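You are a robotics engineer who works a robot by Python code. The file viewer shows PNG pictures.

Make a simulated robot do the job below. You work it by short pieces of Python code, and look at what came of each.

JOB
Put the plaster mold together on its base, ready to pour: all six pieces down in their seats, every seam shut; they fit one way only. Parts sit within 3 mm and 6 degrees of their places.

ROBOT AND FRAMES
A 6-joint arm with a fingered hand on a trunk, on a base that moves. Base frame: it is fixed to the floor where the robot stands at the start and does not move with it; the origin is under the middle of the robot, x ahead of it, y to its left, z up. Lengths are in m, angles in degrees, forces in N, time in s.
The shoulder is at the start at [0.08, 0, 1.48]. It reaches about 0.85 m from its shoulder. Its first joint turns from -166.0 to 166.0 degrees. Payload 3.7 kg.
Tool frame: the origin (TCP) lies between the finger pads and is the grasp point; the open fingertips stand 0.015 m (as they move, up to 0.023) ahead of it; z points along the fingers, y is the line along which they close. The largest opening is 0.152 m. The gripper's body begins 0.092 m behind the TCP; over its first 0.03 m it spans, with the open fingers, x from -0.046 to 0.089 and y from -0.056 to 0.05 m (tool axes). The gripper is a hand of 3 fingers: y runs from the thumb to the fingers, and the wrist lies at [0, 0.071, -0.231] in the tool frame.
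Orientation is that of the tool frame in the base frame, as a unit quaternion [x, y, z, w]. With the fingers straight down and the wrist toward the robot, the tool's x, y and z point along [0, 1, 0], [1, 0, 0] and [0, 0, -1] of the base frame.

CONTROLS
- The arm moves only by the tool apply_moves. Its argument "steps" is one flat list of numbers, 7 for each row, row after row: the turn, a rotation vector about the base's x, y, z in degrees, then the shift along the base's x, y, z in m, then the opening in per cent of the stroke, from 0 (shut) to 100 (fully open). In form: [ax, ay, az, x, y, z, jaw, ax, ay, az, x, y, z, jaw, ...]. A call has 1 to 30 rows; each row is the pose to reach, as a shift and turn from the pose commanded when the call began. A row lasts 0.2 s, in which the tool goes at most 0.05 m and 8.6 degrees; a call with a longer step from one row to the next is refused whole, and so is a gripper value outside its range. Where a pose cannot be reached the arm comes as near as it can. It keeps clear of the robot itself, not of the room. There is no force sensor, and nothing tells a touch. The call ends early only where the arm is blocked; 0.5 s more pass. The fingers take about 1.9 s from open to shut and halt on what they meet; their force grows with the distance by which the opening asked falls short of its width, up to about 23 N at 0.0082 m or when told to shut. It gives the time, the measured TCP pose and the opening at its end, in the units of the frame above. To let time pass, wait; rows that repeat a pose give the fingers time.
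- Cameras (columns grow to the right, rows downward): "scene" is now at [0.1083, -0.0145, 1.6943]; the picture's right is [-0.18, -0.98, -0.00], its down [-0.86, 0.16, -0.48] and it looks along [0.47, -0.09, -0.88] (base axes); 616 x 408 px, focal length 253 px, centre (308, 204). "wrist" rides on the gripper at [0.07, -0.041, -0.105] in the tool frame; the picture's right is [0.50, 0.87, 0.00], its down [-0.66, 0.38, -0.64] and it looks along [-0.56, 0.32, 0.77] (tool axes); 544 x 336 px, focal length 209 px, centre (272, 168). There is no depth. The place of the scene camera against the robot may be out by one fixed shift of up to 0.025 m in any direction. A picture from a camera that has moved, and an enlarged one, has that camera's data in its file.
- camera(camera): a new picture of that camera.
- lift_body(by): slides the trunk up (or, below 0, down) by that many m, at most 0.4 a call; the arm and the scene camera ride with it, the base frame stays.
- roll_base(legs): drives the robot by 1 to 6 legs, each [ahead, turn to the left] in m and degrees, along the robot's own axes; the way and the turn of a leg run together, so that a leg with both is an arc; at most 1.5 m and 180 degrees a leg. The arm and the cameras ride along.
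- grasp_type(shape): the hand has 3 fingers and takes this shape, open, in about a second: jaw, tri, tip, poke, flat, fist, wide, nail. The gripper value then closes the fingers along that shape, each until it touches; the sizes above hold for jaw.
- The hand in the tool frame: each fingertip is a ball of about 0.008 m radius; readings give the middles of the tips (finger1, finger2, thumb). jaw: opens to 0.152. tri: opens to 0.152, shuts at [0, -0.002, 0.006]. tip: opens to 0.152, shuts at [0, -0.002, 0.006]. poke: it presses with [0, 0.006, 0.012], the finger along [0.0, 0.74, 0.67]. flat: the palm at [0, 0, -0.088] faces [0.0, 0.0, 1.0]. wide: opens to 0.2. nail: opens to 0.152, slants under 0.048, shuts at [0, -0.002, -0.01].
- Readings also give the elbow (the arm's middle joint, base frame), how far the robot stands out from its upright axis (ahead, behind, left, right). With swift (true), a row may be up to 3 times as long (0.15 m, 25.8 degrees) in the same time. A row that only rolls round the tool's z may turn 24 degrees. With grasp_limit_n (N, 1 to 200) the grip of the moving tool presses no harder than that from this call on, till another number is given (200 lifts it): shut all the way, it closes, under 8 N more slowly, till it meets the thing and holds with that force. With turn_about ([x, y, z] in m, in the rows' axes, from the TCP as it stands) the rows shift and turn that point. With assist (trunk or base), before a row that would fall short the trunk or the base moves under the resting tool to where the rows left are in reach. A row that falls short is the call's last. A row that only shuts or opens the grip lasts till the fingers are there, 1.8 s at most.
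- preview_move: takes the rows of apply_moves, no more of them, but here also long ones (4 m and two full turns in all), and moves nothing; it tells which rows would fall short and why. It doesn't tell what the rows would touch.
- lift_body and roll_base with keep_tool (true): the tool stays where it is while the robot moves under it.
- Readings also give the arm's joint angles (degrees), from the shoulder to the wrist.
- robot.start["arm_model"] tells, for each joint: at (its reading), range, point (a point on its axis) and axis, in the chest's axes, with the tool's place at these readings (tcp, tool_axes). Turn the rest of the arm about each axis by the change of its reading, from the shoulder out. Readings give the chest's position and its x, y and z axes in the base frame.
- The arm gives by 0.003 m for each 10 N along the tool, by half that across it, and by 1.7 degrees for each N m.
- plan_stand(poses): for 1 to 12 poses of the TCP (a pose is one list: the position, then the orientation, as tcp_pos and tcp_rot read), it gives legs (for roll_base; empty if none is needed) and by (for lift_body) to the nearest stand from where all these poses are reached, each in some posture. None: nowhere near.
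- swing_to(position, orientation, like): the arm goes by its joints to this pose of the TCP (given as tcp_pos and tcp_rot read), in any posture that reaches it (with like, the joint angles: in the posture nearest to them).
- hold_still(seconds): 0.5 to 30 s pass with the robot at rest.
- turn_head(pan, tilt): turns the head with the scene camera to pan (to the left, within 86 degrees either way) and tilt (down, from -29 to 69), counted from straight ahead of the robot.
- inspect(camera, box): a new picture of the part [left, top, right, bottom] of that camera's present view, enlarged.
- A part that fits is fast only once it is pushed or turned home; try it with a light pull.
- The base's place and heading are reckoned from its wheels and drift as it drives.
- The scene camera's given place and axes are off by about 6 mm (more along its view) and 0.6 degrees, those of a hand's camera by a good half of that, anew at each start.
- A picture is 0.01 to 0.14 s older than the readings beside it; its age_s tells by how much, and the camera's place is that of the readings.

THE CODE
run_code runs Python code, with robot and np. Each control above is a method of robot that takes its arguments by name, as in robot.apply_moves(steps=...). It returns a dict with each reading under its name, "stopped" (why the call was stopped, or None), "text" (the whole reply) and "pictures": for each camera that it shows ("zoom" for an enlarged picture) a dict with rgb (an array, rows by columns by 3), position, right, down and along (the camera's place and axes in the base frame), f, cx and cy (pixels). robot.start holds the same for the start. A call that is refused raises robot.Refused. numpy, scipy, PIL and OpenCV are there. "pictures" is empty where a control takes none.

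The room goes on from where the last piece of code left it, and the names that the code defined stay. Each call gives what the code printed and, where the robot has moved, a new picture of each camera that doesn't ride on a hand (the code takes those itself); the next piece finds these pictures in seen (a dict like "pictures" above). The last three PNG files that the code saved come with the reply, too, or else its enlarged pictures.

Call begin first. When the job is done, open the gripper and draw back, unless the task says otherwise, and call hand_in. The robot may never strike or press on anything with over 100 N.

Request:
begin()

```text
The code runs in /workdir/runs/start0.
t: 0.0
tcp_pos: [0.068, -0.4819, 1.0457]
tcp_rot: [0.707, 0.707, 0.0, 0.0]
finger_gap: 0.152
shape: jaw
fingertips: [[0.0733, 0.0422, 0.0062], [-0.0729, 0.0423, 0.0054], [-0.0004, -0.0834, 0.0061]]
joint angles: [83.0, 35.7, 0.0, 73.5, -42.4, -109.1, -97.5]
elbow: [0.1091, -0.2257, 1.2212]
trunk travel left (down, up): [-0.84, 0.0]
robot x, y, heading: [-0.0014, 0.0008, 0.2]
stands out: [0.268, 0.268, 0.304, 0.568]
chest position: [0.0008, -0.0006, 1.48]
chest axes: [[1.0, 0.0, 0.0], [0.0, 1.0, 0.0002], [0.0, -0.0002, 1.0]]
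head pan, tilt: [-10.3, 61.5]
at 0 s; pictures: scene
```

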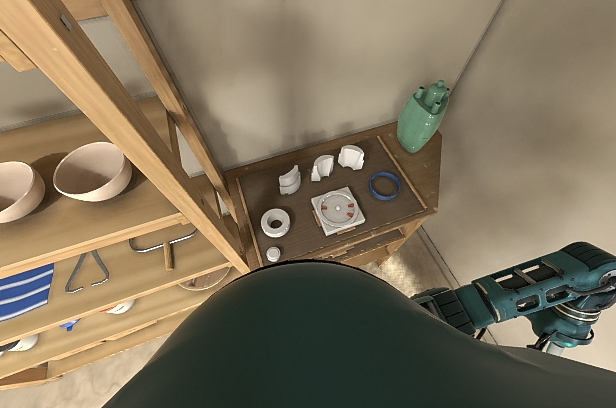

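```python
import json
print({k:v for k,v in robot.start.items() if k!='pictures'})
p=robot.start['pictures']['scene']
print({k:v for k,v in p.items() if k!='rgb'})
r=robot.inspect(camera='scene', box=[240,125,420,275])
print(r['text'])
r=robot.inspect(camera='scene', box=[300,175,380,245])
r=robot.inspect(camera='scene', box=[270,135,370,205])
```

```text
{'stopped': None, 'text': 't: 0.0\ntcp_pos: [0.068, -0.4819, 1.0457]\ntcp_rot: [0.707, 0.707, 0.0, 0.0]\nfinger_gap: 0.152\nshape: jaw\nfingertips: [[0.0733, 0.0422, 0.0062], [-0.0729, 0.0423, 0.0054], [-0.0004, -0.0834, 0.0061]]\njoint angles: [83.0, 35.7, 0.0, 73.5, -42.4, -109.1, -97.5]\nelbow: [0.1091, -0.2257, 1.2212]\ntrunk travel left (down, up): [-0.84, 0.0]\nrobot x, y, heading: [-0.0014, 0.0008, 0.2]\nstands out: [0.268, 0.268, 0.304, 0.568]\nchest position: [0.0008, -0.0006, 1.48]\nchest axes: [[1.0, 0.0, 0.0], [0.0, 1.0, 0.0002], [0.0, -0.0002, 1.0]]\nhead pan, tilt: [-10.3, 61.5]', 't': 0.0, 'tcp_pos': [0.068, -0.4819, 1.0457], 'tcp_rot': [0.707, 0.707, 0.0, 0.0], 'finger_gap': 0.152, 'shape': 'jaw', 'fingertips': [[0.0733, 0.0422, 0.0062], [-0.0729, 0.0423, 0.0054], [-0.0004, -0.0834, 0.0061]], 'joint angles': [83.0, 35.7, 0.0, 73.5, -42.4, -109.1, -97.5], 'elbow': [0.1091, -0.2257, 1.2212], 'trunk travel left (down, up)': [-0.84, 0.0], 'robot x, y, heading': [-0.0014, 0.0008, 0.2], 'stands out': [0.268, 0.268, 0.304, 0.568], 'chest position': [0.0008, -0.0006, 1.48], 'chest axes': [[1.0, 0.0, 0.0], [0.0, 1.0, 0.0002], [0.0, -0.0002, 1.0]], 'head pan, tilt': [-10.3, 61.5], 'arm_model': {'at': [82.97, 35.71, 0.0, 73.52, -42.42, -109.05, -97.48], 'range': [[-164.0, 164.0], [-66.0, 124.0], [0.0, 0.0], [2.0, 147.0], [-164.0, 164.0], [-115.0, 55.0], [-172.0, 172.0]], 'point': [[0.08, 0.0003, 0.0983], [0.08, 0.0002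, 0.0001], [0.0873, -0.0591, -0.0831], [0.1079, -0.2257, -0.2566], [0.119, -0.3157, -0.2621], [0.1395, -0.4824, -0.2035], [0.0946, -0.4825, -0.2571]], 'axis': [[0.0, -0.0002, -1.0], [-0.9925, -0.1223, 0.0], [0.0, 0.0, 0.0], [-0.9925, -0.1223, 0.0], [0.1155, -0.9371, 0.3295], [-0.7599, 0.1302, 0.6369], [-0.6424, -0.0003, -0.7664]], 'slides': [False, False, False, False, False, False, False], 'tcp': [0.0689, -0.4825, -0.4341], 'tool_axes': [[-0.0001, 1.0, -0.0003], [1.0, 0.0001, 0.0005], [0.0005, -0.0003, -1.0]]}}
{'position': array([ 0.1083, -0.0145,  1.6943]), 'right': array([-1.791e-01, -9.838e-01, -2.000e-04]), 'down': array([-0.8644,  0.1574, -0.4775]), 'along': array([ 0.4698, -0.0854, -0.8787]), 'f': 252.7, 'cx': 308.0, 'cy': 204.0, 'age_s': 0.014}
2.72 times; it has an f, cx and cy of its own
at 0 s; pictures: 002_zoom.png, 003_zoom.png, 004_zoom.png
```

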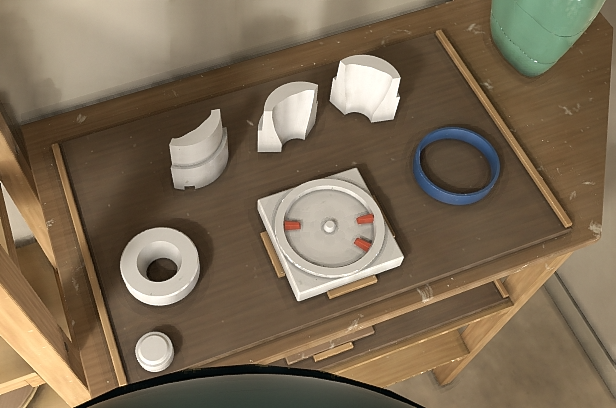

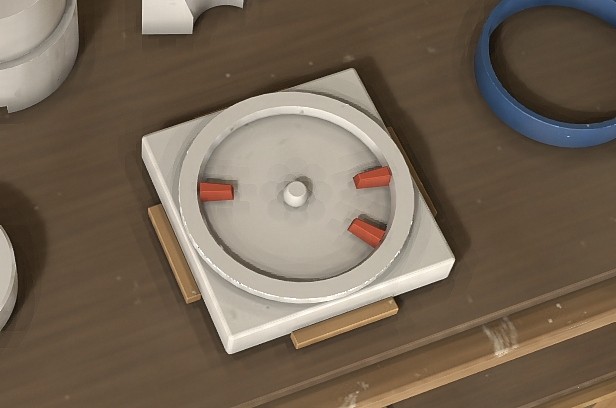

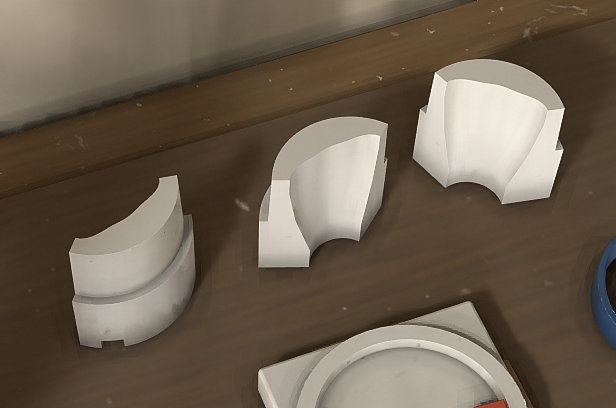

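```python
r=robot.inspect(camera='scene', box=[250,200,310,270])
r=robot.inspect(camera='scene', box=[355,160,415,210])
r=robot.camera(camera='wrist')
print(r['text'])
from PIL import Image
Image.fromarray(r['pictures']['wrist']['rgb']).save('w.png')
print({k:v for k,v in r['pictures']['wrist'].items() if k!='rgb'})
```

```text
taken
{'position': array([ 0.0289, -0.4129,  1.1512]), 'right': array([0.866 , 0.4999, 0.001 ]), 'down': array([ 0.3819, -0.6629,  0.644 ]), 'along': array([ 0.3227, -0.5573, -0.765 ]), 'f': 208.9, 'cx': 272.0, 'cy': 168.0, 'age_s': 0.032}
at 0 s; pictures: w.png
```

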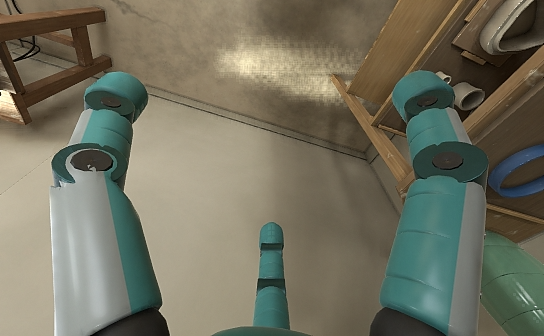

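```python
r=robot.inspect(camera='scene', box=[245,200,310,270])
r=robot.inspect(camera='scene', box=[355,160,415,210])
r=robot.inspect(camera='scene', box=[100,20,480,300])
import os
print(os.listdir('.'))
```

```text
['now.json', '.link', '.new', '.mark', 'w.png', '.shown', 'printed.txt', 'pics']
at 0 s; pictures: 008_zoom.png, 009_zoom.png, 010_zoom.png
```

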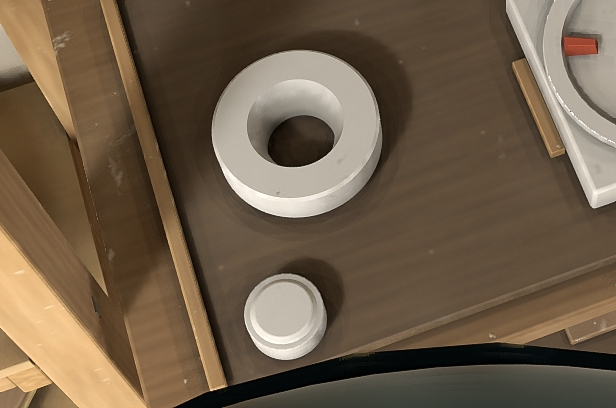

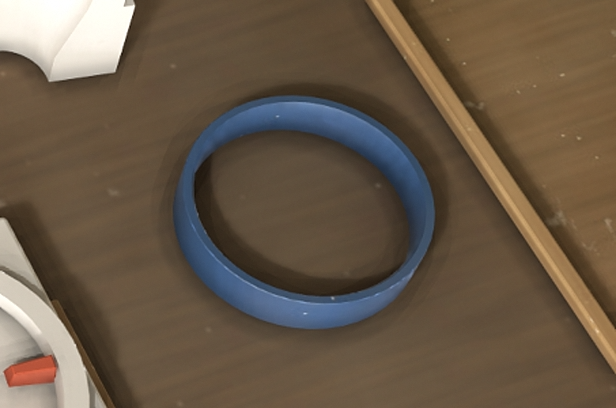

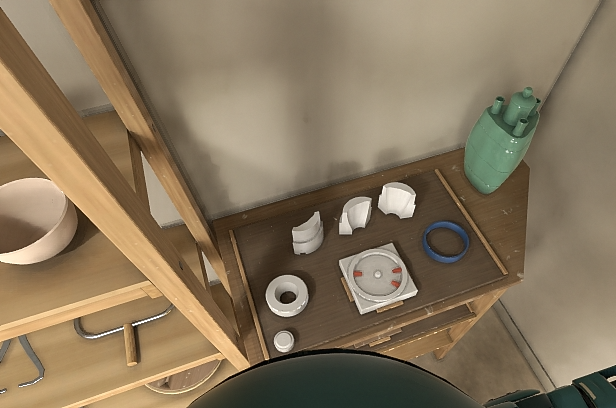

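```python
src='''
import numpy as np, cv2
from PIL import Image, ImageDraw
from scipy.spatial.transform import Rotation as Rot
from scipy.optimize import least_squares
np.set_printoptions(precision=4,suppress=True,linewidth=150)
def ray(p,u,v):
    d=np.array(p['along'])+(u-p['cx'])/p['f']*np.array(p['right'])+(v-p['cy'])/p['f']*np.array(p['down'])
    return np.array(p['position']),d/np.linalg.norm(d)
def onz(p,u,v,z):
    o,d=ray(p,u,v); return o+d*(z-o[2])/d[2]
def proj(p,X):
    X=np.atleast_2d(X)-np.array(p['position'])
    z=X@np.array(p['along'])
    return np.stack([p['cx']+p['f']*(X@np.array(p['right']))/z,p['cy']+p['f']*(X@np.array(p['down']))/z],-1)
def tri(obs):
    A=np.zeros((3,3));b=np.zeros(3)
    for p,u,v in obs:
        o,d=ray(p,u,v);M=np.eye(3)-np.outer(d,d);A+=M;b+=M@o
    X=np.linalg.solve(A,b)
    return X,[np.round(proj(p,X)[0]-[u,v],1).tolist() for p,u,v in obs]
def save(p,name,s=1):
    im=Image.fromarray(p['rgb'])
    if s!=1: im=im.resize((int(im.width*s),int(im.height*s)),Image.LANCZOS)
    im.save(name)
def meta(p): return {k:v for k,v in p.items() if k!='rgb'}
'''
open('h.py','w').write(src)
exec(src)
S0=robot.start['pictures']['scene']
W0=robot.camera(camera='wrist')['pictures']['wrist']
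print(tri([(S0,384,185),(W0,527,173)]))
for z in (0.7,0.8,0.9):
    print(z,[onz(S0,*uv,z) for uv in [(338,208),(273,253),(276,221),(289,187),(351,164),(384,185),(415,145),(225,175)]])
```

```text
(array([ 0.5845, -0.4015,  0.8549]), [[-0.9, 0.8], [-0.6, 2.2]])
0.7 [array([ 0.5962, -0.2385,  0.7   ]), array([0.443 , 0.0688, 0.7   ]), array([0.5824, 0.0398, 0.7   ]), array([ 0.7442, -0.0404,  0.7   ]), array([ 0.8216, -0.3583,  0.7   ]), array([ 0.6756, -0.4782,  0.7   ]), array([ 0.8803, -0.7126,  0.7   ]), array([0.866 , 0.2506, 0.7   ])]
0.8 [array([ 0.5471, -0.216 ,  0.8   ]), array([0.4094, 0.0604, 0.8   ]), array([0.5348, 0.0344, 0.8   ]), array([ 0.6802, -0.0378,  0.8   ]), array([ 0.7498, -0.3237,  0.8   ]), array([ 0.6186, -0.4316,  0.8   ]), array([ 0.8027, -0.6424,  0.8   ]), array([0.7898, 0.224 , 0.8   ])]
0.9 [array([ 0.498 , -0.1935,  0.9   ]), array([0.3757, 0.0521, 0.9   ]), array([0.4871, 0.0289, 0.9   ]), array([ 0.6163, -0.0352,  0.9   ]), array([ 0.6781, -0.2892,  0.9   ]), array([ 0.5615, -0.385 ,  0.9   ]), array([ 0.725 , -0.5722,  0.9   ]), array([0.7136, 0.1973, 0.9   ])]
at 0 s; pictures: none, as the robot has not moved
```

```python
def Rdown(yaw):  # yaw: direction of tool y in base frame (deg)
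    a=np.radians(yaw); y=np.array([np.cos(a),np.sin(a),0]); z=np.array([0,0,-1.]); x=np.cross(y,z)
    return Rot.from_matrix(np.stack([x,y,z],1))
print(Rdown(0).as_quat())
pts=[(0.52,-0.21,0.9),(0.4,0.06,0.87),(0.52,0.03,0.87),(0.66,-0.04,0.92),(0.72,-0.31,0.92),(0.59,-0.41,0.87),(0.52,-0.21,1.1)]
for yaw in (0,90,180,-90):
    try:
        r=robot.plan_stand(poses=[list(p)+list(Rdown(yaw).as_quat()) for p in pts])
        print(yaw,r['text'])
    except Exception as e: print(e)
r=robot.turn_head(pan=30,tilt=30)
print(r['text']); save(r['pictures']['scene'],'a.png'); SA=r['pictures']['scene']
r=robot.turn_head(pan=-20,tilt=55)
```

```text
[0.7071 0.7071 0.     0.    ]
0 legs: None
by: None
90 legs: None
by: None
180 legs: None
by: None
-90 legs: None
by: None
t: 1.5
tcp_pos: [0.0681, -0.4819, 1.0456]
tcp_rot: [0.707, 0.707, 0.0, 0.0]
finger_gap: 0.152
shape: jaw
fingertips: [[0.0733, 0.0422, 0.0062], [-0.0729, 0.0423, 0.0054], [-0.0004, -0.0834, 0.0061]]
joint angles: [83.0, 35.7, 0.0, 73.5, -42.4, -109.1, -97.5]
elbow: [0.1091, -0.2257, 1.2212]
trunk travel left (down, up): [-0.84, 0.0]
robot x, y, heading: [-0.0014, 0.0008, 0.2]
stands out: [0.268, 0.268, 0.304, 0.568]
chest position: [0.0009, -0.0007, 1.48]
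chest axes: [[1.0, 0.0, 0.0], [0.0, 1.0, 0.0002], [0.0, -0.0002, 1.0]]
head pan, tilt: [30.0, 29.9]
Traceback (most recent call last):
  File "code5", line 13, in <module>
    print(r['text']); save(r['pictures']['scene'],'a.png'); SA=r['pictures']['scene']
                           ~~~~~~~~~~~~~^^^^^^^^^
KeyError: 'scene'
at 1 s; pictures: scene
```

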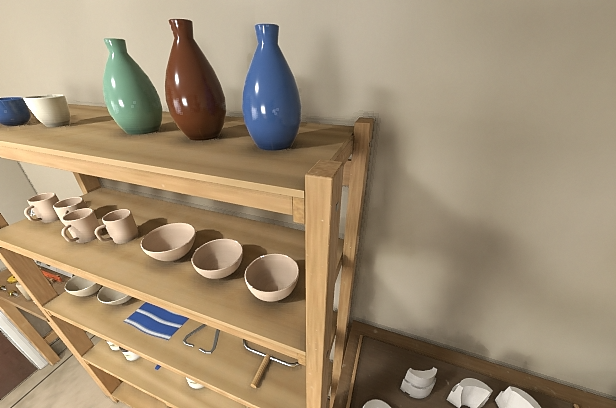

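```python
SA=seen['scene']
r=robot.turn_head(pan=-20,tilt=55)
for p in pts:
  for yaw in (0,90,180,-90):
    r=robot.plan_stand(poses=[list(p)+list(Rdown(yaw).as_quat())])
    print(p,yaw,r['text'].replace('\n',' '))
```

```text
(0.52, -0.21, 0.9) 0 legs: None by: None
(0.52, -0.21, 0.9) 90 legs: [] by: -0.2
(0.52, -0.21, 0.9) 180 legs: [] by: -0.2
(0.52, -0.21, 0.9) -90 legs: [[0.0, -71.6], [0.2372, 0.0], [0.0, 71.6]] by: -0.1
(0.4, 0.06, 0.87) 0 legs: None by: None
(0.4, 0.06, 0.87) 90 legs: [[0.075, 0.0]] by: 0.0
(0.4, 0.06, 0.87) 180 legs: [] by: 0.0
(0.4, 0.06, 0.87) -90 legs: [] by: -0.1
(0.52, 0.03, 0.87) 0 legs: None by: None
(0.52, 0.03, 0.87) 90 legs: [[0.075, 0.0]] by: -0.1
(0.52, 0.03, 0.87) 180 legs: [[0.075, 0.0]] by: 0.0
(0.52, 0.03, 0.87) -90 legs: [[0.075, 0.0]] by: -0.1
(0.66, -0.04, 0.92) 0 legs: None by: None
(0.66, -0.04, 0.92) 90 legs: [[0.075, 0.0]] by: -0.2
(0.66, -0.04, 0.92) 180 legs: [[0.0, -63.4], [0.1677, 0.0], [0.0, 63.4]] by: -0.2
(0.66, -0.04, 0.92) -90 legs: [[0.0, -45.0], [0.1061, 0.0], [0.0, 45.0]] by: -0.2
(0.72, -0.31, 0.92) 0 legs: None by: None
(0.72, -0.31, 0.92) 90 legs: [[0.0, -63.4], [0.1677, 0.0], [0.0, 63.4]] by: -0.3
(0.72, -0.31, 0.92) 180 legs: [[0.0, -71.6], [0.2372, 0.0], [0.0, 71.6]] by: -0.3
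(0.72, -0.31, 0.92) -90 legs: [[0.0, -71.6], [0.4743, 0.0], [0.0, 71.6]] by: -0.2
(0.59, -0.41, 0.87) 0 legs: None by: None
(0.59, -0.41, 0.87) 90 legs: [[0.0, -63.4], [0.1677, 0.0], [0.0, 63.4]] by: -0.3
(0.59, -0.41, 0.87) 180 legs: [[0.0, -63.4], [0.1677, 0.0], [0.0, 63.4]] by: -0.2
(0.59, -0.41, 0.87) -90 legs: [[0.0, -71.6], [0.4743, 0.0], [0.0, 71.6]] by: -0.1
(0.52, -0.21, 1.1) 0 legs: None by: None
(0.52, -0.21, 1.1) 90 legs: [] by: 0.0
(0.52, -0.21, 1.1) 180 legs: [] by: 0.0
(0.52, -0.21, 1.1) -90 legs: [[0.0, -90.0], [0.3, 0.0], [0.0, 90.0]] by: 0.0
at 3 s; pictures: scene
```

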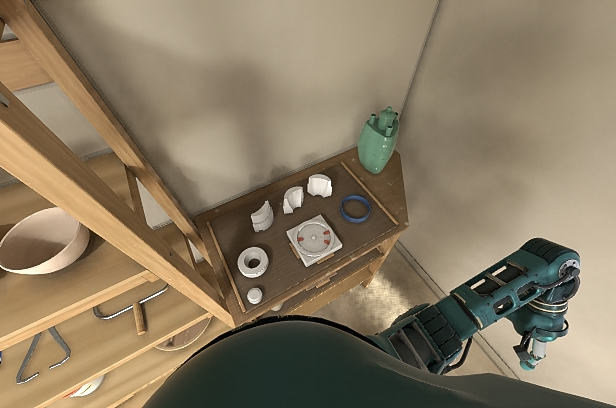

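```python
src2='''
def mosaic(cam,box,s=6):
    W,H=(616,408) if cam=='scene' else (544,336)
    tw,th=W/s,H/s
    l,t,r,b=box
    base=None
    out=np.zeros((int((b-t)*s),int((r-l)*s),3),np.uint8)
    f0=252.7 if cam=='scene' else 208.9
    P=dict(f=f0*s,cx=(W/2-l)*s,cy=(H/2-t)*s)
    nx=int(np.ceil((r-l)/(tw-2)));ny=int(np.ceil((b-t)/(th-2)))
    for j in range(ny):
        for i in range(nx):
            x0=min(l+i*(tw-2),W-tw);y0=min(t+j*(th-2),H-th)
            z=robot.inspect(camera=cam,box=[x0,y0,x0+tw,y0+th])['pictures']['zoom']
            if base is None:
                base=z
                for k in ('position','right','down','along'): P[k]=np.array(z[k])
            K=np.array([[P['f'],0,P['cx']-.5],[0,P['f'],P['cy']-.5],[0,0,1]])
            Kz=np.array([[z['f'],0,z['cx']-.5],[0,z['f'],z['cy']-.5],[0,0,1]])
            Rb=np.array([P['right'],P['down'],P['along']]);Rz=np.array([z['right'],z['down'],z['along']])
            Hm=K@Rb@np.linalg.inv(Rz)@np.linalg.inv(Kz)
            w=cv2.warpPerspective(z['rgb'],Hm,(out.shape[1],out.shape[0]),flags=cv2.INTER_LINEAR)
            m=cv2.warpPerspective(np.full(z['rgb'].shape[:2],255,np.uint8),Hm,(out.shape[1],out.shape[0]),flags=cv2.INTER_LINEAR)==255
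            out[m]=w[m]
    P['rgb']=out
    return P
'''
exec(src2)
z=robot.inspect(camera='scene',box=[240,165,240+616/6,165+68])['pictures']['zoom']
print(meta(z),z['rgb'].shape)
M1=mosaic('scene',[228,165,380,312])
save(M1,'m1.png')
r=robot.lift_body(by=-0.25)
print(r['text'])
```

```text
{'position': array([ 0.1142, -0.0311,  1.7038]), 'right': array([-0.3434, -0.9392, -0.0001]), 'down': array([-0.7699,  0.2816, -0.5726]), 'along': array([ 0.5378, -0.1965, -0.8198]), 'f': 1515.5, 'cx': 407.9, 'cy': 234.0, 'age_s': 0.045} (408, 616, 3)
t: 6.5
tcp_pos: [0.068, -0.483, 0.7958]
tcp_rot: [0.707, 0.707, -0.001, 0.001]
finger_gap: 0.152
shape: jaw
fingertips: [[0.0733, 0.0422, 0.0062], [-0.0729, 0.0423, 0.0054], [-0.0004, -0.0834, 0.0061]]
joint angles: [83.0, 35.7, 0.0, 73.3, -42.4, -108.9, -97.3]
elbow: [0.1078, -0.2262, 0.9735]
trunk travel left (down, up): [-0.59, 0.25]
robot x, y, heading: [-0.0014, 0.0008, 0.2]
stands out: [0.268, 0.268, 0.304, 0.569]
chest position: [-0.001, 0.0001, 1.232]
chest axes: [[1.0, 0.0, 0.0], [0.0, 1.0, 0.0002], [0.0, -0.0002, 1.0]]
head pan, tilt: [-20.1, 55.1]
at 7 s; pictures: scene, m1.png
```

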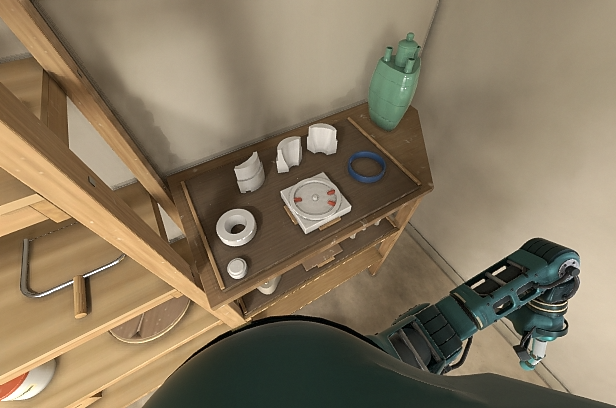

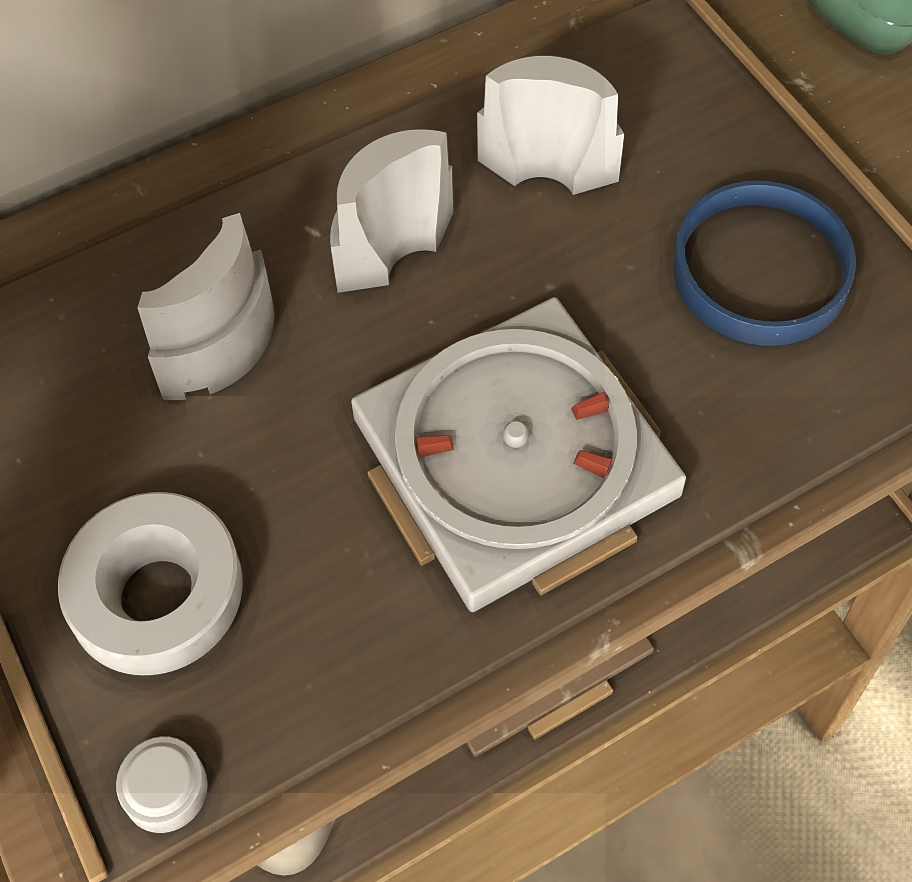

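```python
S2=seen['scene']
M2=mosaic('scene',[205,112,400,290])
save(M2,'m2.png')
print(meta(M1),meta(M2))
```

```text
{'f': 1516.1999999999998, 'cx': 480.0, 'cy': 234.0, 'position': array([ 0.1142, -0.0311,  1.7038]), 'right': array([-0.3434, -0.9392, -0.0001]), 'down': array([-0.7699,  0.2816, -0.5726]), 'along': array([ 0.5378, -0.1965, -0.8198])} {'f': 1516.1999999999998, 'cx': 618.0, 'cy': 552.0, 'position': array([ 0.1142, -0.0311,  1.4556]), 'right': array([-0.3436, -0.9391, -0.0002]), 'down': array([-0.7699,  0.2818, -0.5726]), 'along': array([ 0.5378, -0.1966, -0.8199])}
at 7 s; pictures: m2.png
```

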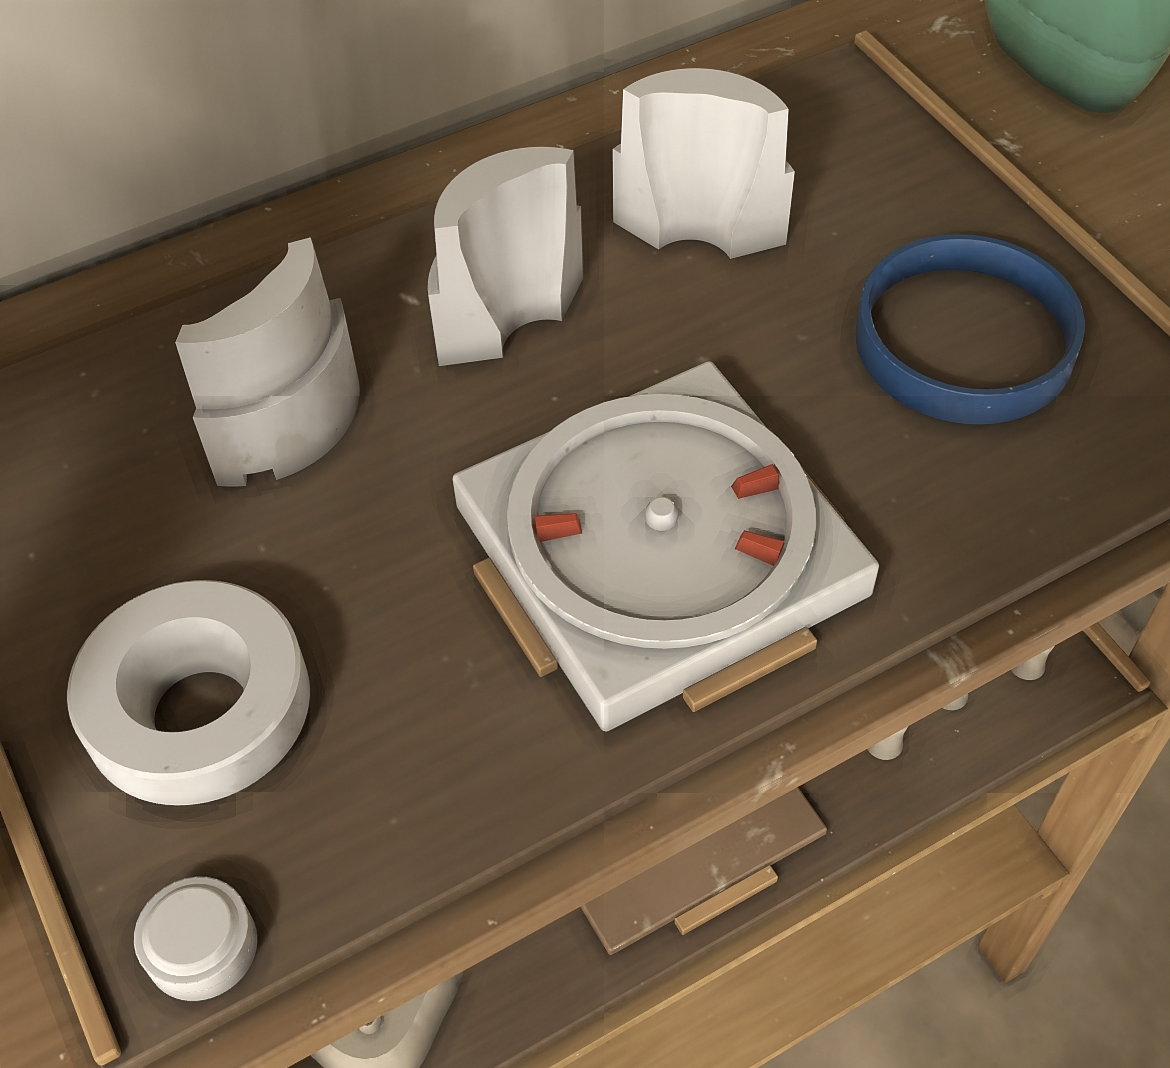

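```python
pairs={
'base far':((556,297),(710,362)),
'base left':((352,400),(454,476)),
'base right':((685,477),(877,565)),
'base near':((471,597),(605,701)),
'base near bot':((473,611),(606,731)),
'pin top':((515,431),(661,508)),
'A top in far':((222,219),(289,243)),
'A top out far':((240,213),(310,238)),
'A top in near':((142,292),(183,325)),
'A top out near':((138,308),(176,343)),
'A sh near':((148,356),(193,418)),
'A bot near':((165,400),(217,486)),
'B top out near':((337,205),(436,228)),
'B top in near':((355,203),(457,225)),
'B bot out near':((337,292),(440,365)),
'B bot in near':((388,285),(502,357)),
'B bot in far':((436,251),(561,320)),
'B top out far':((446,132),(573,150)),
'B sh near':((331,247),(429,294)),
'C top out l':((486,75),(623,90)),
'C top out r':((617,96),(787,110)),
'C bot out r':((619,182),(786,244)),
'C bot in r':((573,194),(730,258)),
'C bot in l':((515,186),(659,248)),
'C bot out l':((478,161),(613,220)),
'C sh r':((624,134),(794,171)),
}
for k,(a,b) in pairs.items():
    print(k,*tri([(M1,*a),(M2,*b)]))
```

```text
base far [ 0.6057 -0.2635  0.8557] [[-1.3, -0.0], [1.5, 0.1]]
base left [ 0.5745 -0.1132  0.862 ] [[-0.5, 0.1], [0.5, -0.0]]
base right [ 0.4562 -0.2888  0.8577] [[-1.4, -0.3], [1.7, 0.4]]
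base near [ 0.4219 -0.1378  0.8758] [[-0.5, 0.1], [0.5, 0.0]]
base near bot [ 0.429  -0.1409  0.8338] [[-1.2, 0.1], [1.4, -0.0]]
pin top [ 0.5148 -0.1999  0.8707] [[-0.7, 0.0], [0.8, 0.1]]
A top in far [ 0.6859 -0.0685  0.933 ] [[-0.1, 0.1], [0.1, 0.0]]
A top out far [ 0.6883 -0.0798  0.9307] [[-1.1, 0.3], [1.3, -0.2]]
A top in near [ 0.651  -0.0093  0.9313] [[-0.2, 0.1], [0.3, -0.0]]
A top out near [ 0.6403 -0.0043  0.9318] [[-0.6, 0.2], [0.7, -0.1]]
A sh near [ 0.6357 -0.0005  0.8843] [[-0.8, 0.3], [0.9, -0.2]]
A bot near [ 0.6299 -0.0012  0.8366] [[-1.5, 0.6], [1.8, -0.5]]
B top out near [ 0.6722 -0.1392  0.9321] [[-0.1, 0.0], [-0.0, 0.1]]
B top in near [ 0.6685 -0.1496  0.9342] [[-0.8, 0.1], [0.9, -0.0]]
B bot out near [ 0.6739 -0.1317  0.8326] [[0.0, 0.0], [-0.1, 0.1]]
B bot in near [ 0.6667 -0.1656  0.8337] [[-0.6, 0.1], [0.7, -0.0]]
B bot in far [ 0.6831 -0.2057  0.8323] [[-1.0, 0.1], [1.1, -0.0]]
B top out far [ 0.7063 -0.2233  0.9296] [[-0.8, 0.1], [1.0, 0.0]]
B sh near [ 0.6727 -0.1314  0.8886] [[-0.5, 0.1], [0.6, -0.0]]
C top out l [ 0.7449 -0.2653  0.9276] [[-0.9, 0.0], [1.1, 0.1]]
C top out r [ 0.6945 -0.3392  0.9319] [[-1.0, -0.1], [1.2, 0.2]]
C bot out r [ 0.6941 -0.3483  0.8333] [[-1.2, -0.1], [1.3, 0.2]]
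C bot in r [ 0.697  -0.3142  0.8309] [[-1.0, -0.0], [1.1, 0.1]]
C bot in l [ 0.7151 -0.2767  0.835 ] [[-0.8, 0.0], [0.9, 0.1]]
C bot out l [ 0.7432 -0.2587  0.8379] [[-1.0, 0.1], [1.1, 0.0]]
C sh r [ 0.6949 -0.3481  0.8875] [[-1.1, -0.1], [1.3, 0.2]]
at 7 s; pictures: none, as the robot has not moved
```

```python
src3='''
AM=robot.start['arm_model']
Q0=np.array(AM['at']);PT=np.array(AM['point']);AX=np.array(AM['axis']);RG=np.array(AM['range'])
TCP0=np.array(AM['tcp']);RT0=np.array(AM['tool_axes']).T
IDX=[0,1,3,4,5,6]
def fk(q,full=False):
    R=np.eye(3);t=np.zeros(3);pts=[]
    for i in IDX:
        pts.append(R@PT[i]+t)
        a=AX[i]/np.linalg.norm(AX[i])
        Ri=Rot.from_rotvec(a*np.radians(q[i]-Q0[i])).as_matrix()
        t=R@(PT[i]-Ri@PT[i])+t;R=R@Ri
    return (R@TCP0+t,R@RT0,pts) if full else (R@TCP0+t,R@RT0)
def Rdown(yaw):
    a=np.radians(yaw); y=np.array([np.cos(a),np.sin(a),0]); z=np.array([0,0,-1.]); x=np.cross(y,z)
    return Rot.from_matrix(np.stack([x,y,z],1))
'''
exec(src3)
for q in ([0,0,0,0,0,0,0],[0,90,0,0,0,0,0],[0,0,0,90,0,0,0],[0,0,0,90,0,30,0],[0,0,0,90,0,0,90]):
    p,R,P=fk(np.array(q,float),True); print(q,p,'\n',R.T,'\n',np.array(P))
# shelf
print('post top',tri([(SA,306,174),(S0,20,8)]))
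for n,uv in dict(tfl=(213,308),tfr=(433,187),tbl=(168,177),tbr=(415,106),postL=(178,292),vase=(385,118),vb=(388,128)).items(): print(n,onz(S2,*uv,0.83))
```

```text
[0, 0, 0, 0, 0, 0, 0] [ 0.1739  0.0003 -0.825 ] 
 [[ 0.0002  1.     -0.0001]
 [ 0.7661 -0.0001  0.6427]
 [ 0.6427 -0.0002 -0.7661]] 
 [[ 0.08    0.0003  0.0983]
 [ 0.0801  0.0003  0.0001]
 [ 0.115   0.0003 -0.3412]
 [ 0.0799  0.0003 -0.425 ]
 [ 0.0799  0.0002 -0.6029]
 [ 0.0799  0.0002 -0.6728]]
[0, 90, 0, 0, 0, 0, 0] [0.9052 0.0004 0.094 ] 
 [[-0.      1.     -0.    ]
 [-0.6427  0.      0.7661]
 [ 0.7661  0.      0.6427]] 
 [[ 0.08    0.0003  0.0983]
 [ 0.0801  0.0003  0.0001]
 [ 0.4214  0.0003  0.035 ]
 [ 0.5052  0.0003 -0.0001]
 [ 0.6831  0.0003 -0.0001]
 [ 0.753   0.0003 -0.    ]]
[0, 0, 0, 90, 0, 0, 0] [ 0.5988  0.0003 -0.2823] 
 [[-0.      1.     -0.    ]
 [-0.6427  0.      0.7661]
 [ 0.7661  0.      0.6427]] 
 [[ 0.08    0.0003  0.0983]
 [ 0.0801  0.0003  0.0001]
 [ 0.115   0.0003 -0.3412]
 [ 0.1988  0.0003 -0.3763]
 [ 0.3767  0.0002 -0.3763]
 [ 0.4466  0.0003 -0.3763]]
[0, 0, 0, 90, 0, 30, 0] [ 0.522   0.0003 -0.1838] 
 [[-0.0001  1.     -0.    ]
 [-0.9397 -0.0001  0.3421]
 [ 0.3421  0.0001  0.9397]] 
 [[ 0.08    0.0003  0.0983]
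 [ 0.0801  0.0003  0.0001]
 [ 0.115   0.0003 -0.3412]
 [ 0.1988  0.0003 -0.3763]
 [ 0.3767  0.0002 -0.3763]
 [ 0.4372  0.0003 -0.3413]]
[0, 0, 0, 90, 0, 0, 90] [ 0.5988 -0.0937 -0.3762] 
 [[ 0.0001  0.      1.    ]
 [-0.6428 -0.7661  0.0001]
 [ 0.7661 -0.6428 -0.0001]] 
 [[ 0.08    0.0003  0.0983]
 [ 0.0801  0.0003  0.0001]
 [ 0.115   0.0003 -0.3412]
 [ 0.1988  0.0003 -0.3763]
 [ 0.3767  0.0002 -0.3763]
 [ 0.4466  0.0003 -0.3763]]
post top (array([0.7061, 0.3941, 1.4668]), [[0.7, -0.4], [-0.5, 1.1]])
tfl [0.3217 0.1304 0.83  ]
tfr [ 0.4501 -0.5755  0.83  ]
tbl [0.7825 0.211  0.83  ]
tbr [ 0.8371 -0.7672  0.83  ]
postL [0.3882 0.205  0.83  ]
vase [ 0.8099 -0.6102  0.83  ]
vb [ 0.7522 -0.59    0.83  ]
at 7 s; pictures: none, as the robot has not moved
```

```python
robot.lift_body(by=0.25)
ims=[];SV=[]
for pan,tilt in ((-85,60),(85,60),(-55,45),(30,65)):
    robot.turn_head(pan=pan,tilt=tilt)
    p=robot.camera(camera='scene')['pictures']['scene'];SV.append(p);ims.append(p['rgb'])
Image.fromarray(np.vstack([np.hstack(ims[:2]),np.hstack(ims[2:])])).save('a.png')
r=robot.turn_head(pan=-20,tilt=55)
print(onz(S0,420,228,0),onz(S0,500,345,0))
```

```text
[ 0.6736 -0.9431  0.    ] [-0.1115 -1.1167  0.    ]
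at 21 s; pictures: scene, a.png
```

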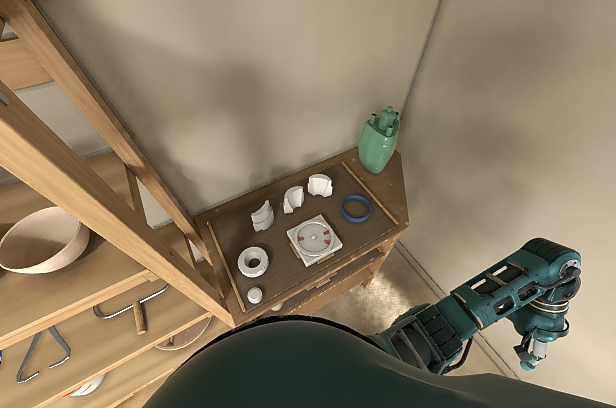

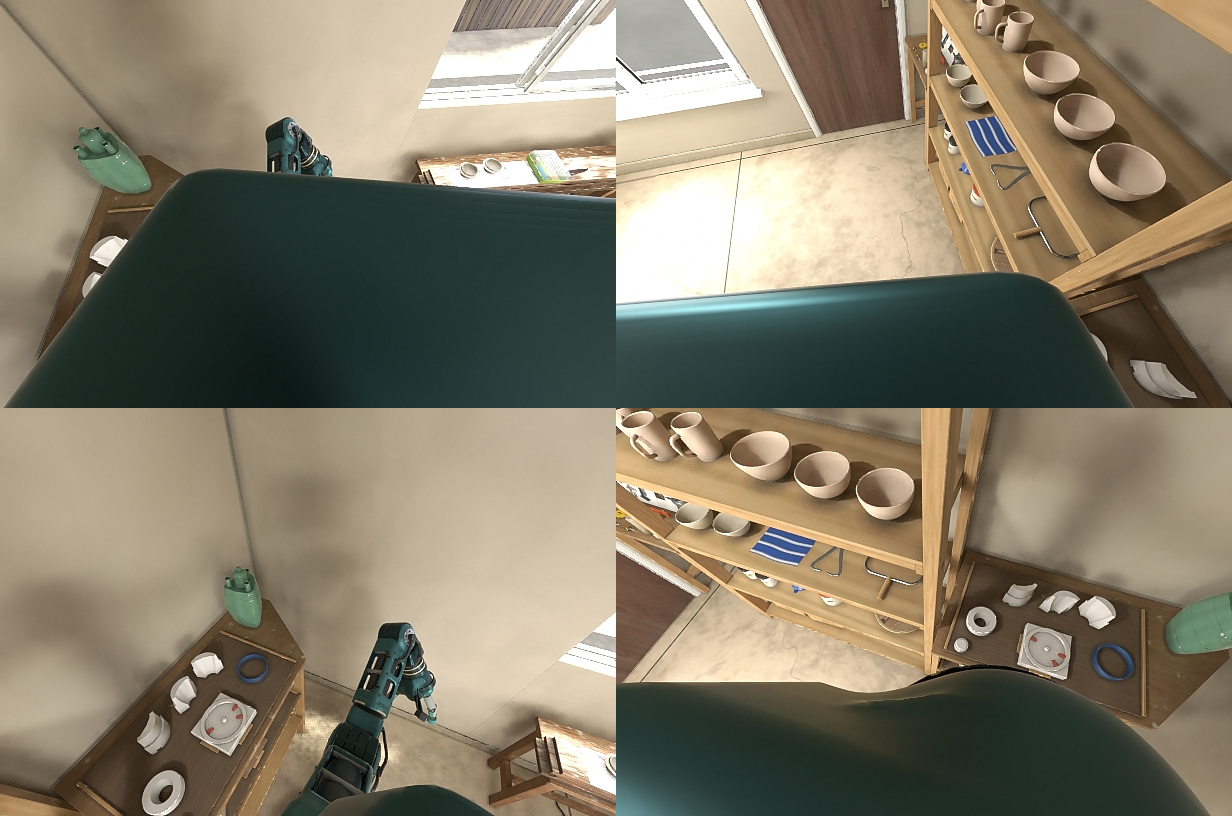

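```python
src4='''
_p,_R,_P=fk(np.zeros(7),True)
WT=_R.T@(_P[4]-_p)   # wrist in tool
RT00=_R
def ik(pos,R,chest,head):
    Rb=Rot.from_euler('z',head,degrees=True).as_matrix()
    p=Rb.T@(np.array(pos)-np.array(chest));Rt=Rb.T@R
    W=p+Rt@WT-np.array([0.08,0,0])
    az=np.arctan2(W[1],W[0]);rho=np.hypot(W[0],W[1]);h=W[2]
    L1=np.hypot(.035,.3413);a1=np.arctan2(.035,.3413);L2=np.hypot(.035,.2617);a2=-np.arctan2(.035,.2617)
    D=np.hypot(rho,h);c=(D*D-L1*L1-L2*L2)/(2*L1*L2)
    if abs(c)>1: return []
    e=np.arccos(c);q4=e+a1-a2
    th=np.arctan2(rho,-h)-np.arctan2(L2*np.sin(e),L1+L2*np.cos(e));q2=th-a1
    q=np.array([-np.degrees(az),np.degrees(q2),0,np.degrees(q4),0,0,0])
    R3=Rot.from_euler('z',az).as_matrix()@Rot.from_euler('y',-(q2+q4)).as_matrix()
    Rw=R3.T@Rt@RT00.T
    a,b,c=Rot.from_matrix(Rw).as_euler('ZYZ',degrees=True)
    out=[]
    for (a_,b_,c_) in ((a,b,c),(a+180,-b,c+180)):
        qq=q.copy();qq[4]=(S5*a_+180)%360-180;qq[5]=-b_;qq[6]=(S7*c_+180)%360-180
        out.append(qq)
    return out
def margin(q): return min(min(q[i]-RG[i,0],RG[i,1]-q[i]) for i in IDX)
'''
exec(src4)
print(WT)
for S5 in (1,-1):
  for S7 in (1,-1):
    print(S5,S7,ik([0.068,-0.4819,1.0457],Rdown(0).as_matrix(),[0.0008,-0.0006,1.48],0.2))
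H1=seen['scene']
save(mosaic('scene',[100,170,260,335],4),'a.png')
```

```text
[-0.0001  0.0707 -0.2306]
1 1 [array([  83.3485,   35.4922,    0.    ,   73.8967,   42.4655, -109.0697,   97.7454]), array([  83.3485,   35.4922,    0.    ,   73.8967, -137.5345,  109.0697,  -82.2546])]
1 -1 [array([  83.3485,   35.4922,    0.    ,   73.8967,   42.4655, -109.0697,  -97.7454]), array([  83.3485,   35.4922,    0.    ,   73.8967, -137.5345,  109.0697,   82.2546])]
-1 1 [array([  83.3485,   35.4922,    0.    ,   73.8967,  -42.4655, -109.0697,   97.7454]), array([ 83.3485,  35.4922,   0.    ,  73.8967, 137.5345, 109.0697, -82.2546])]
-1 -1 [array([  83.3485,   35.4922,    0.    ,   73.8967,  -42.4655, -109.0697,  -97.7454]), array([ 83.3485,  35.4922,   0.    ,  73.8967, 137.5345, 109.0697,  82.2546])]
at 21 s; pictures: a.png
```

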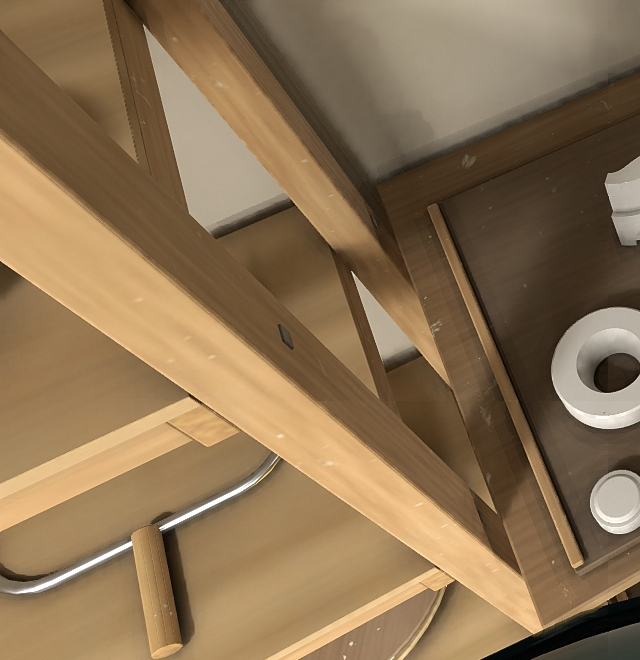

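```python
S5=-1;S7=-1
print('post knot',tri([(H1,171.5,254),(S2,92,181)]))
print('shelf corner',tri([(H1,148,269.3),(S2,0,141)]))
P=dict(base=(0.515,-0.2,0.925),plug=(0.39,0.055,0.855),collar=(0.51,0.03,0.85),A=(0.65,-0.05,0.915),B=(0.705,-0.175,0.915),C=(0.735,-0.315,0.915),band=(0.59,-0.41,0.845),basehi=(0.515,-0.2,1.06))
def rmap(stand,head,zs):
  for z in zs:
    print('trunk',z)
    for k,p in P.items():
        s=''
        for yaw in range(0,360,10):
            sol=ik(p,Rdown(yaw).as_matrix(),[stand[0],stand[1],z],head)
            ok=[margin(q)>2 for q in sol]
            s+='.' if not any(ok) else ('B' if all(ok) else ('n' if [q for q,o in zip(sol,ok) if o][0][5]<0 else 'p'))
        print(f'{k:7s}',s, np.round(sol[0][:4]) if sol else '')
print('        '+''.join(f'{y:<9d}' for y in range(0,360,90)))
rmap((0.0776,-0.26),10,(1.48,1.4,1.3,1.2))
```

```text
post knot (array([0.4292, 0.1719, 1.1874]), [[0.1, -0.1], [-0.1, 0.1]])
shelf corner (array([0.3365, 0.1482, 1.3225]), [[4.2, -3.7], [-11.7, 5.0]])
        0        90       180      270      
trunk 1.48
base    ........nnnnnnnnnnn.nnnnnnnnnn...... [ 5. 23.  0. 69.]
plug    nnnnnnnnnnnnnnnnnnnnnBn.nBnnnnnnnnnn [-34.  25.   0.  51.]
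collar  .............nnnnnBBBn.nBBnnnnnn.... 
A       ..............nnnBBn.nBBnnn......... 
B       ...............BBBn.nBBB............ 
C       .................................... 
band    .........nnnBBBn.nBBBnnn............ 
basehi  ............nnnnnn..nnnnnn.......... [ 5. 27.  0. 93.]
trunk 1.4
base    ...........nnnnnnn..nnnnnnnn........ [ 5. 24.  0. 85.]
plug    .............nnnnnnnnnn.nnnnnnnnnnn. [-34.  21.   0.  75.]
collar  nnn...nnnnnnnnnnnnnnnn.nnnnnnnnnnnnn [-22.  40.   0.  39.]
A       ..........nnnnnnnnnn.nnnnnnnnnn..... 
B       ...........nnnnnnn..nnnnnnnn........ 
C       ............nnnnn..nnnnn............ 
band    ...nnnnnnnnnnnnn.nnnnnnnnnnnnn...... 
basehi  ................nn...n.............. [  5.  33.   0. 101.]
trunk 1.3
base    ..............nnnn...nnnn........... [ 5. 30.  0. 98.]
plug    ................nnnnnnn..nnnnnnn.... [-34.  24.   0.  93.]
collar  .............nnnnnnnn..nnnnnnnnn.... [-22.  38.   0.  66.]
A       ...........nnnnnnnnn..nnnnnnnnn..... 
B       ........nnnnnnnnnn..nnnnnnnnnnn..... 
C       .........nnnnnnnn..nnnnnnnn......... 
band    .......nnnnnnnnn.nnnnnnnnn.......... [29. 46.  0. 49.]
basehi  .................................... [  5.  45.   0. 104.]
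trunk 1.2
base    .................................... [  5.  41.   0. 104.]
plug    ...................nnn...nnn........ [-34.  31.   0. 103.]
collar  ................nnnnn...nnnnn....... [-22.  43.   0.  79.]
A       .............nnnnnn...nnnnnn........ [-8. 69.  0. 37.]
B       ...........nnnnnnn..nnnnnnnn........ 
C       .......nnnnnnnnnn..nnnnnnnnn........ 
band    .........nnnnnn...nnnnn............. [29. 49.  0. 65.]
basehi  .................................... [  5.  59.   0. 102.]
at 21 s; pictures: none, as the robot has not moved
```

```python
src5='''
ST={}
def upd(r):
    if 'tcp_pos' in r: ST.update({k:v for k,v in r.items() if k not in('pictures','text')})
    return r
def state():
    return upd(robot.hold_still(seconds=0.5))
def brief(r=None):
    r=r or ST
    R=Rot.from_quat(r['tcp_rot']).as_matrix()
    print('t',r['t'],'pos',r['tcp_pos'],'yaw %.1f'%np.degrees(np.arctan2(R[1,1],R[0,1])),'z',np.round(R[:,2],3),'gap',r['finger_gap'],'q',r['joint angles'],'stop',r.get('stopped'))
'''
exec(src5)
state()
for yaw in (120,140,230):
    s=ik([0.42,-0.2,1.05],Rdown(yaw).as_matrix(),ST['chest position'],0.2);print(yaw,np.round(s[0]),margin(s[0]))
q=ik([0.42,-0.2,1.05],Rdown(130).as_matrix(),ST['chest position'],0.2)[0]
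r=upd(robot.swing_to(position=[0.42,-0.2,1.05],orientation=list(Rdown(130).as_quat()),like=list(q)))
brief(r)
W1=robot.camera(camera='wrist')['pictures']['wrist'];save(W1,'w.png',2)
```

```text
120 [  25.   12.    0.  115.  -22.  -92. -152.] 19.683696245090573
140 [  29.   10.    0.  117.   -7.  -88. -171.] 1.1722332847975565
230 [  41.   20.    0.  103.   45. -115.  112.] 0.1754600304622187
t 24.0 pos [0.4194, -0.2007, 1.0489] yaw 130.0 z [ 0.  0. -1.] gap 0.152 q [26.3, 10.9, 0.0, 116.3, -15.0, -89.6, -161.3] stop None
at 24 s; pictures: scene, w.png
```

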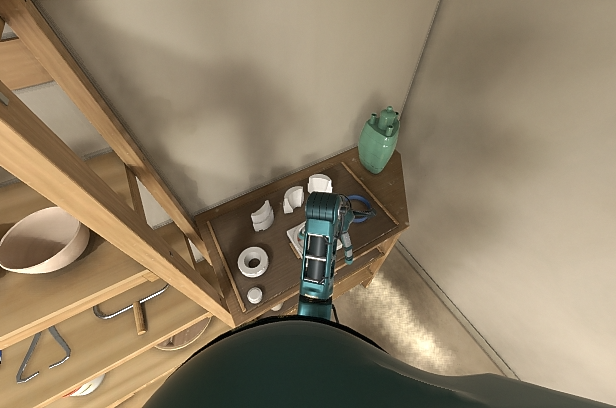

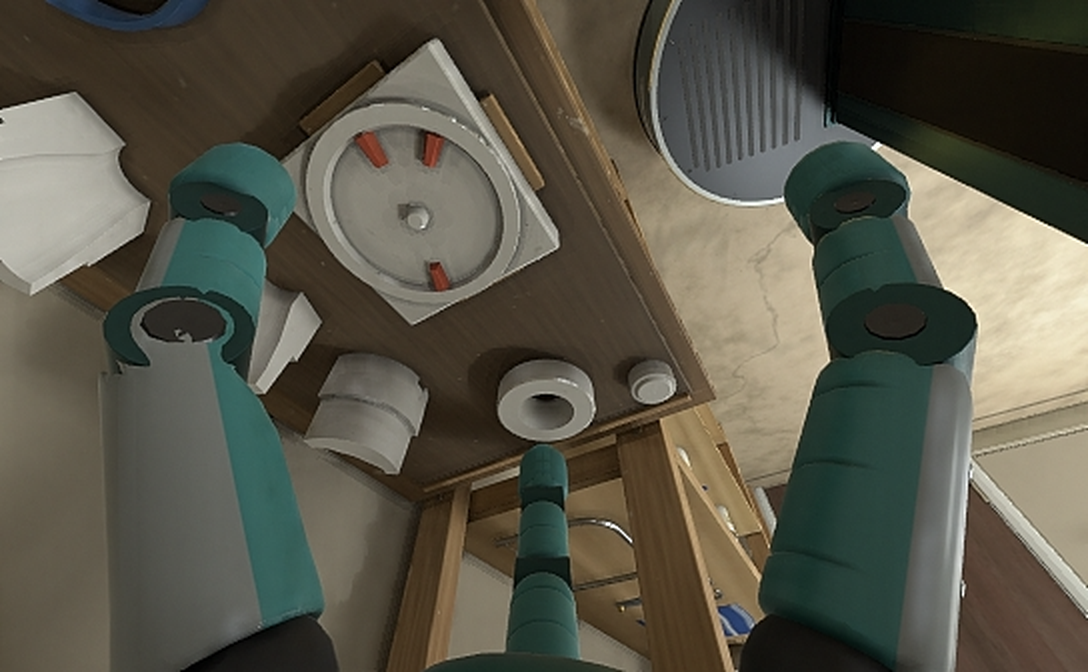

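```python
print(onz(W1,208,109,0.868), onz(W1,218,19,0.858),onz(W1,279.5,123.5,0.858),onz(W1,207,162,0.858), 'table corner',onz(W1,357,200,0.83),onz(W1,262,0,0.83))
def pose():
    return np.array(ST['tcp_pos']),Rot.from_quat(ST['tcp_rot'])
r=upd(robot.apply_moves(steps=[0,0,0,0.0,0.04,0,100, 0,0,0,0.0,0.08,0,100, 0,0,0,0.0,0.10,0,100]))
brief(r);print(r['pictures'].keys())
W2=robot.camera(camera='wrist')['pictures']['wrist'];save(W2,'w.png',2)
```

```text
[ 0.525 -0.186  0.868] [ 0.4602 -0.2754  0.858 ] [ 0.4362 -0.123   0.858 ] [ 0.585  -0.0948  0.858 ] table corner [0.3335 0.1418 0.83  ] [ 0.4068 -0.2737  0.83  ]
t 25.0 pos [0.4193, -0.0994, 1.0501] yaw 129.9 z [ 0.  0. -1.] gap 0.152 q [8.8, 6.2, 0.0, 122.7, -25.4, -96.0, -148.8] stop None
dict_keys([])
at 25 s; pictures: scene, w.png
```

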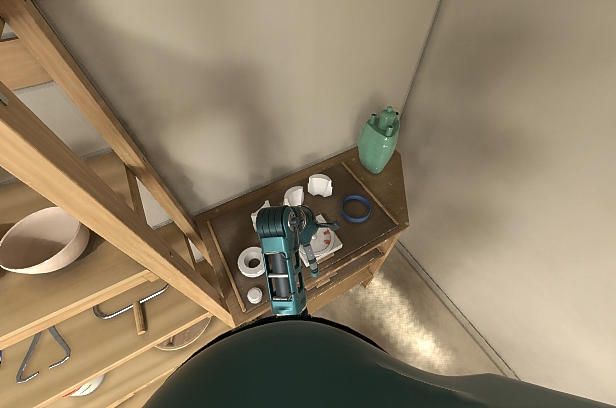

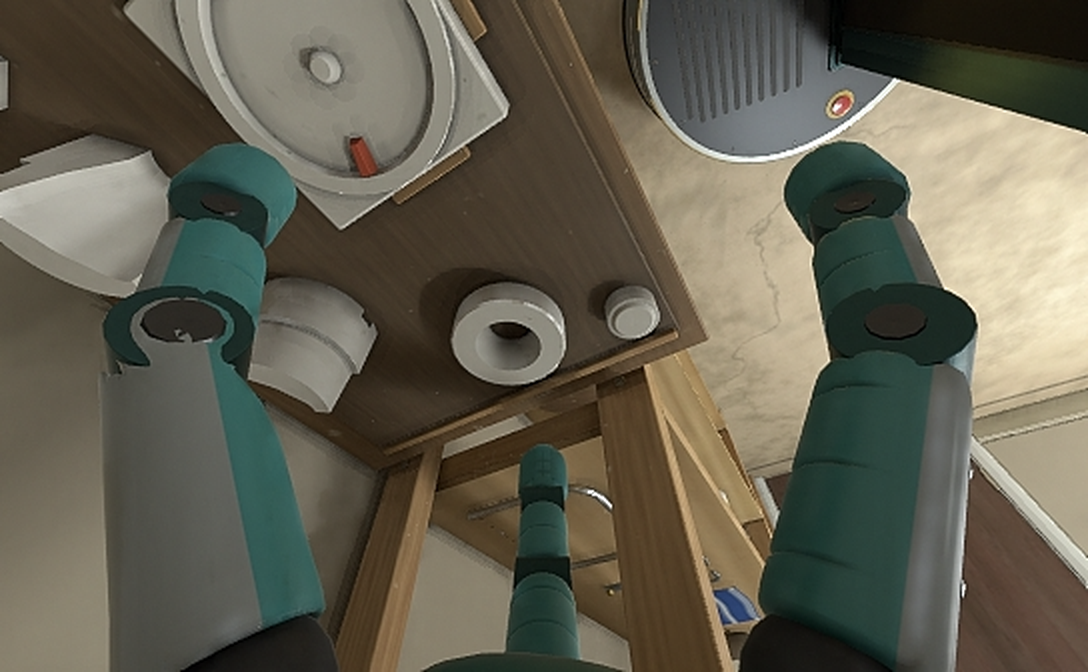

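```python
r=upd(robot.roll_base(legs=[[0,-72.3],[0.2635,0],[0,82.3]]))
print(r['text'])
W3=robot.camera(camera='wrist')['pictures']['wrist'];save(W3,'w.png',2)
```

```text
t: 33.4
tcp_pos: [0.5029, -0.2855, 1.0488]
tcp_rot: [-0.419, 0.908, 0.0, 0.0]
finger_gap: 0.152
shape: jaw
fingertips: [[0.0733, 0.0422, 0.0062], [-0.0729, 0.0423, 0.0054], [-0.0004, -0.0834, 0.0061]]
joint angles: [8.8, 6.1, 0.0, 122.7, -25.3, -95.9, -148.8]
elbow: [0.2254, -0.243, 1.141]
trunk travel left (down, up): [-0.839, 0.001]
robot x, y, heading: [0.0699, -0.257, 9.8]
stands out: [0.486, 0.268, 0.304, 0.304]
chest position: [0.0743, -0.2573, 1.4777]
chest axes: [[0.9856, 0.1693, 0.0], [-0.1693, 0.9856, -0.0001], [0.0, 0.0001, 1.0]]
head pan, tilt: [-20.0, 55.1]
at 33 s; pictures: scene, w.png
```

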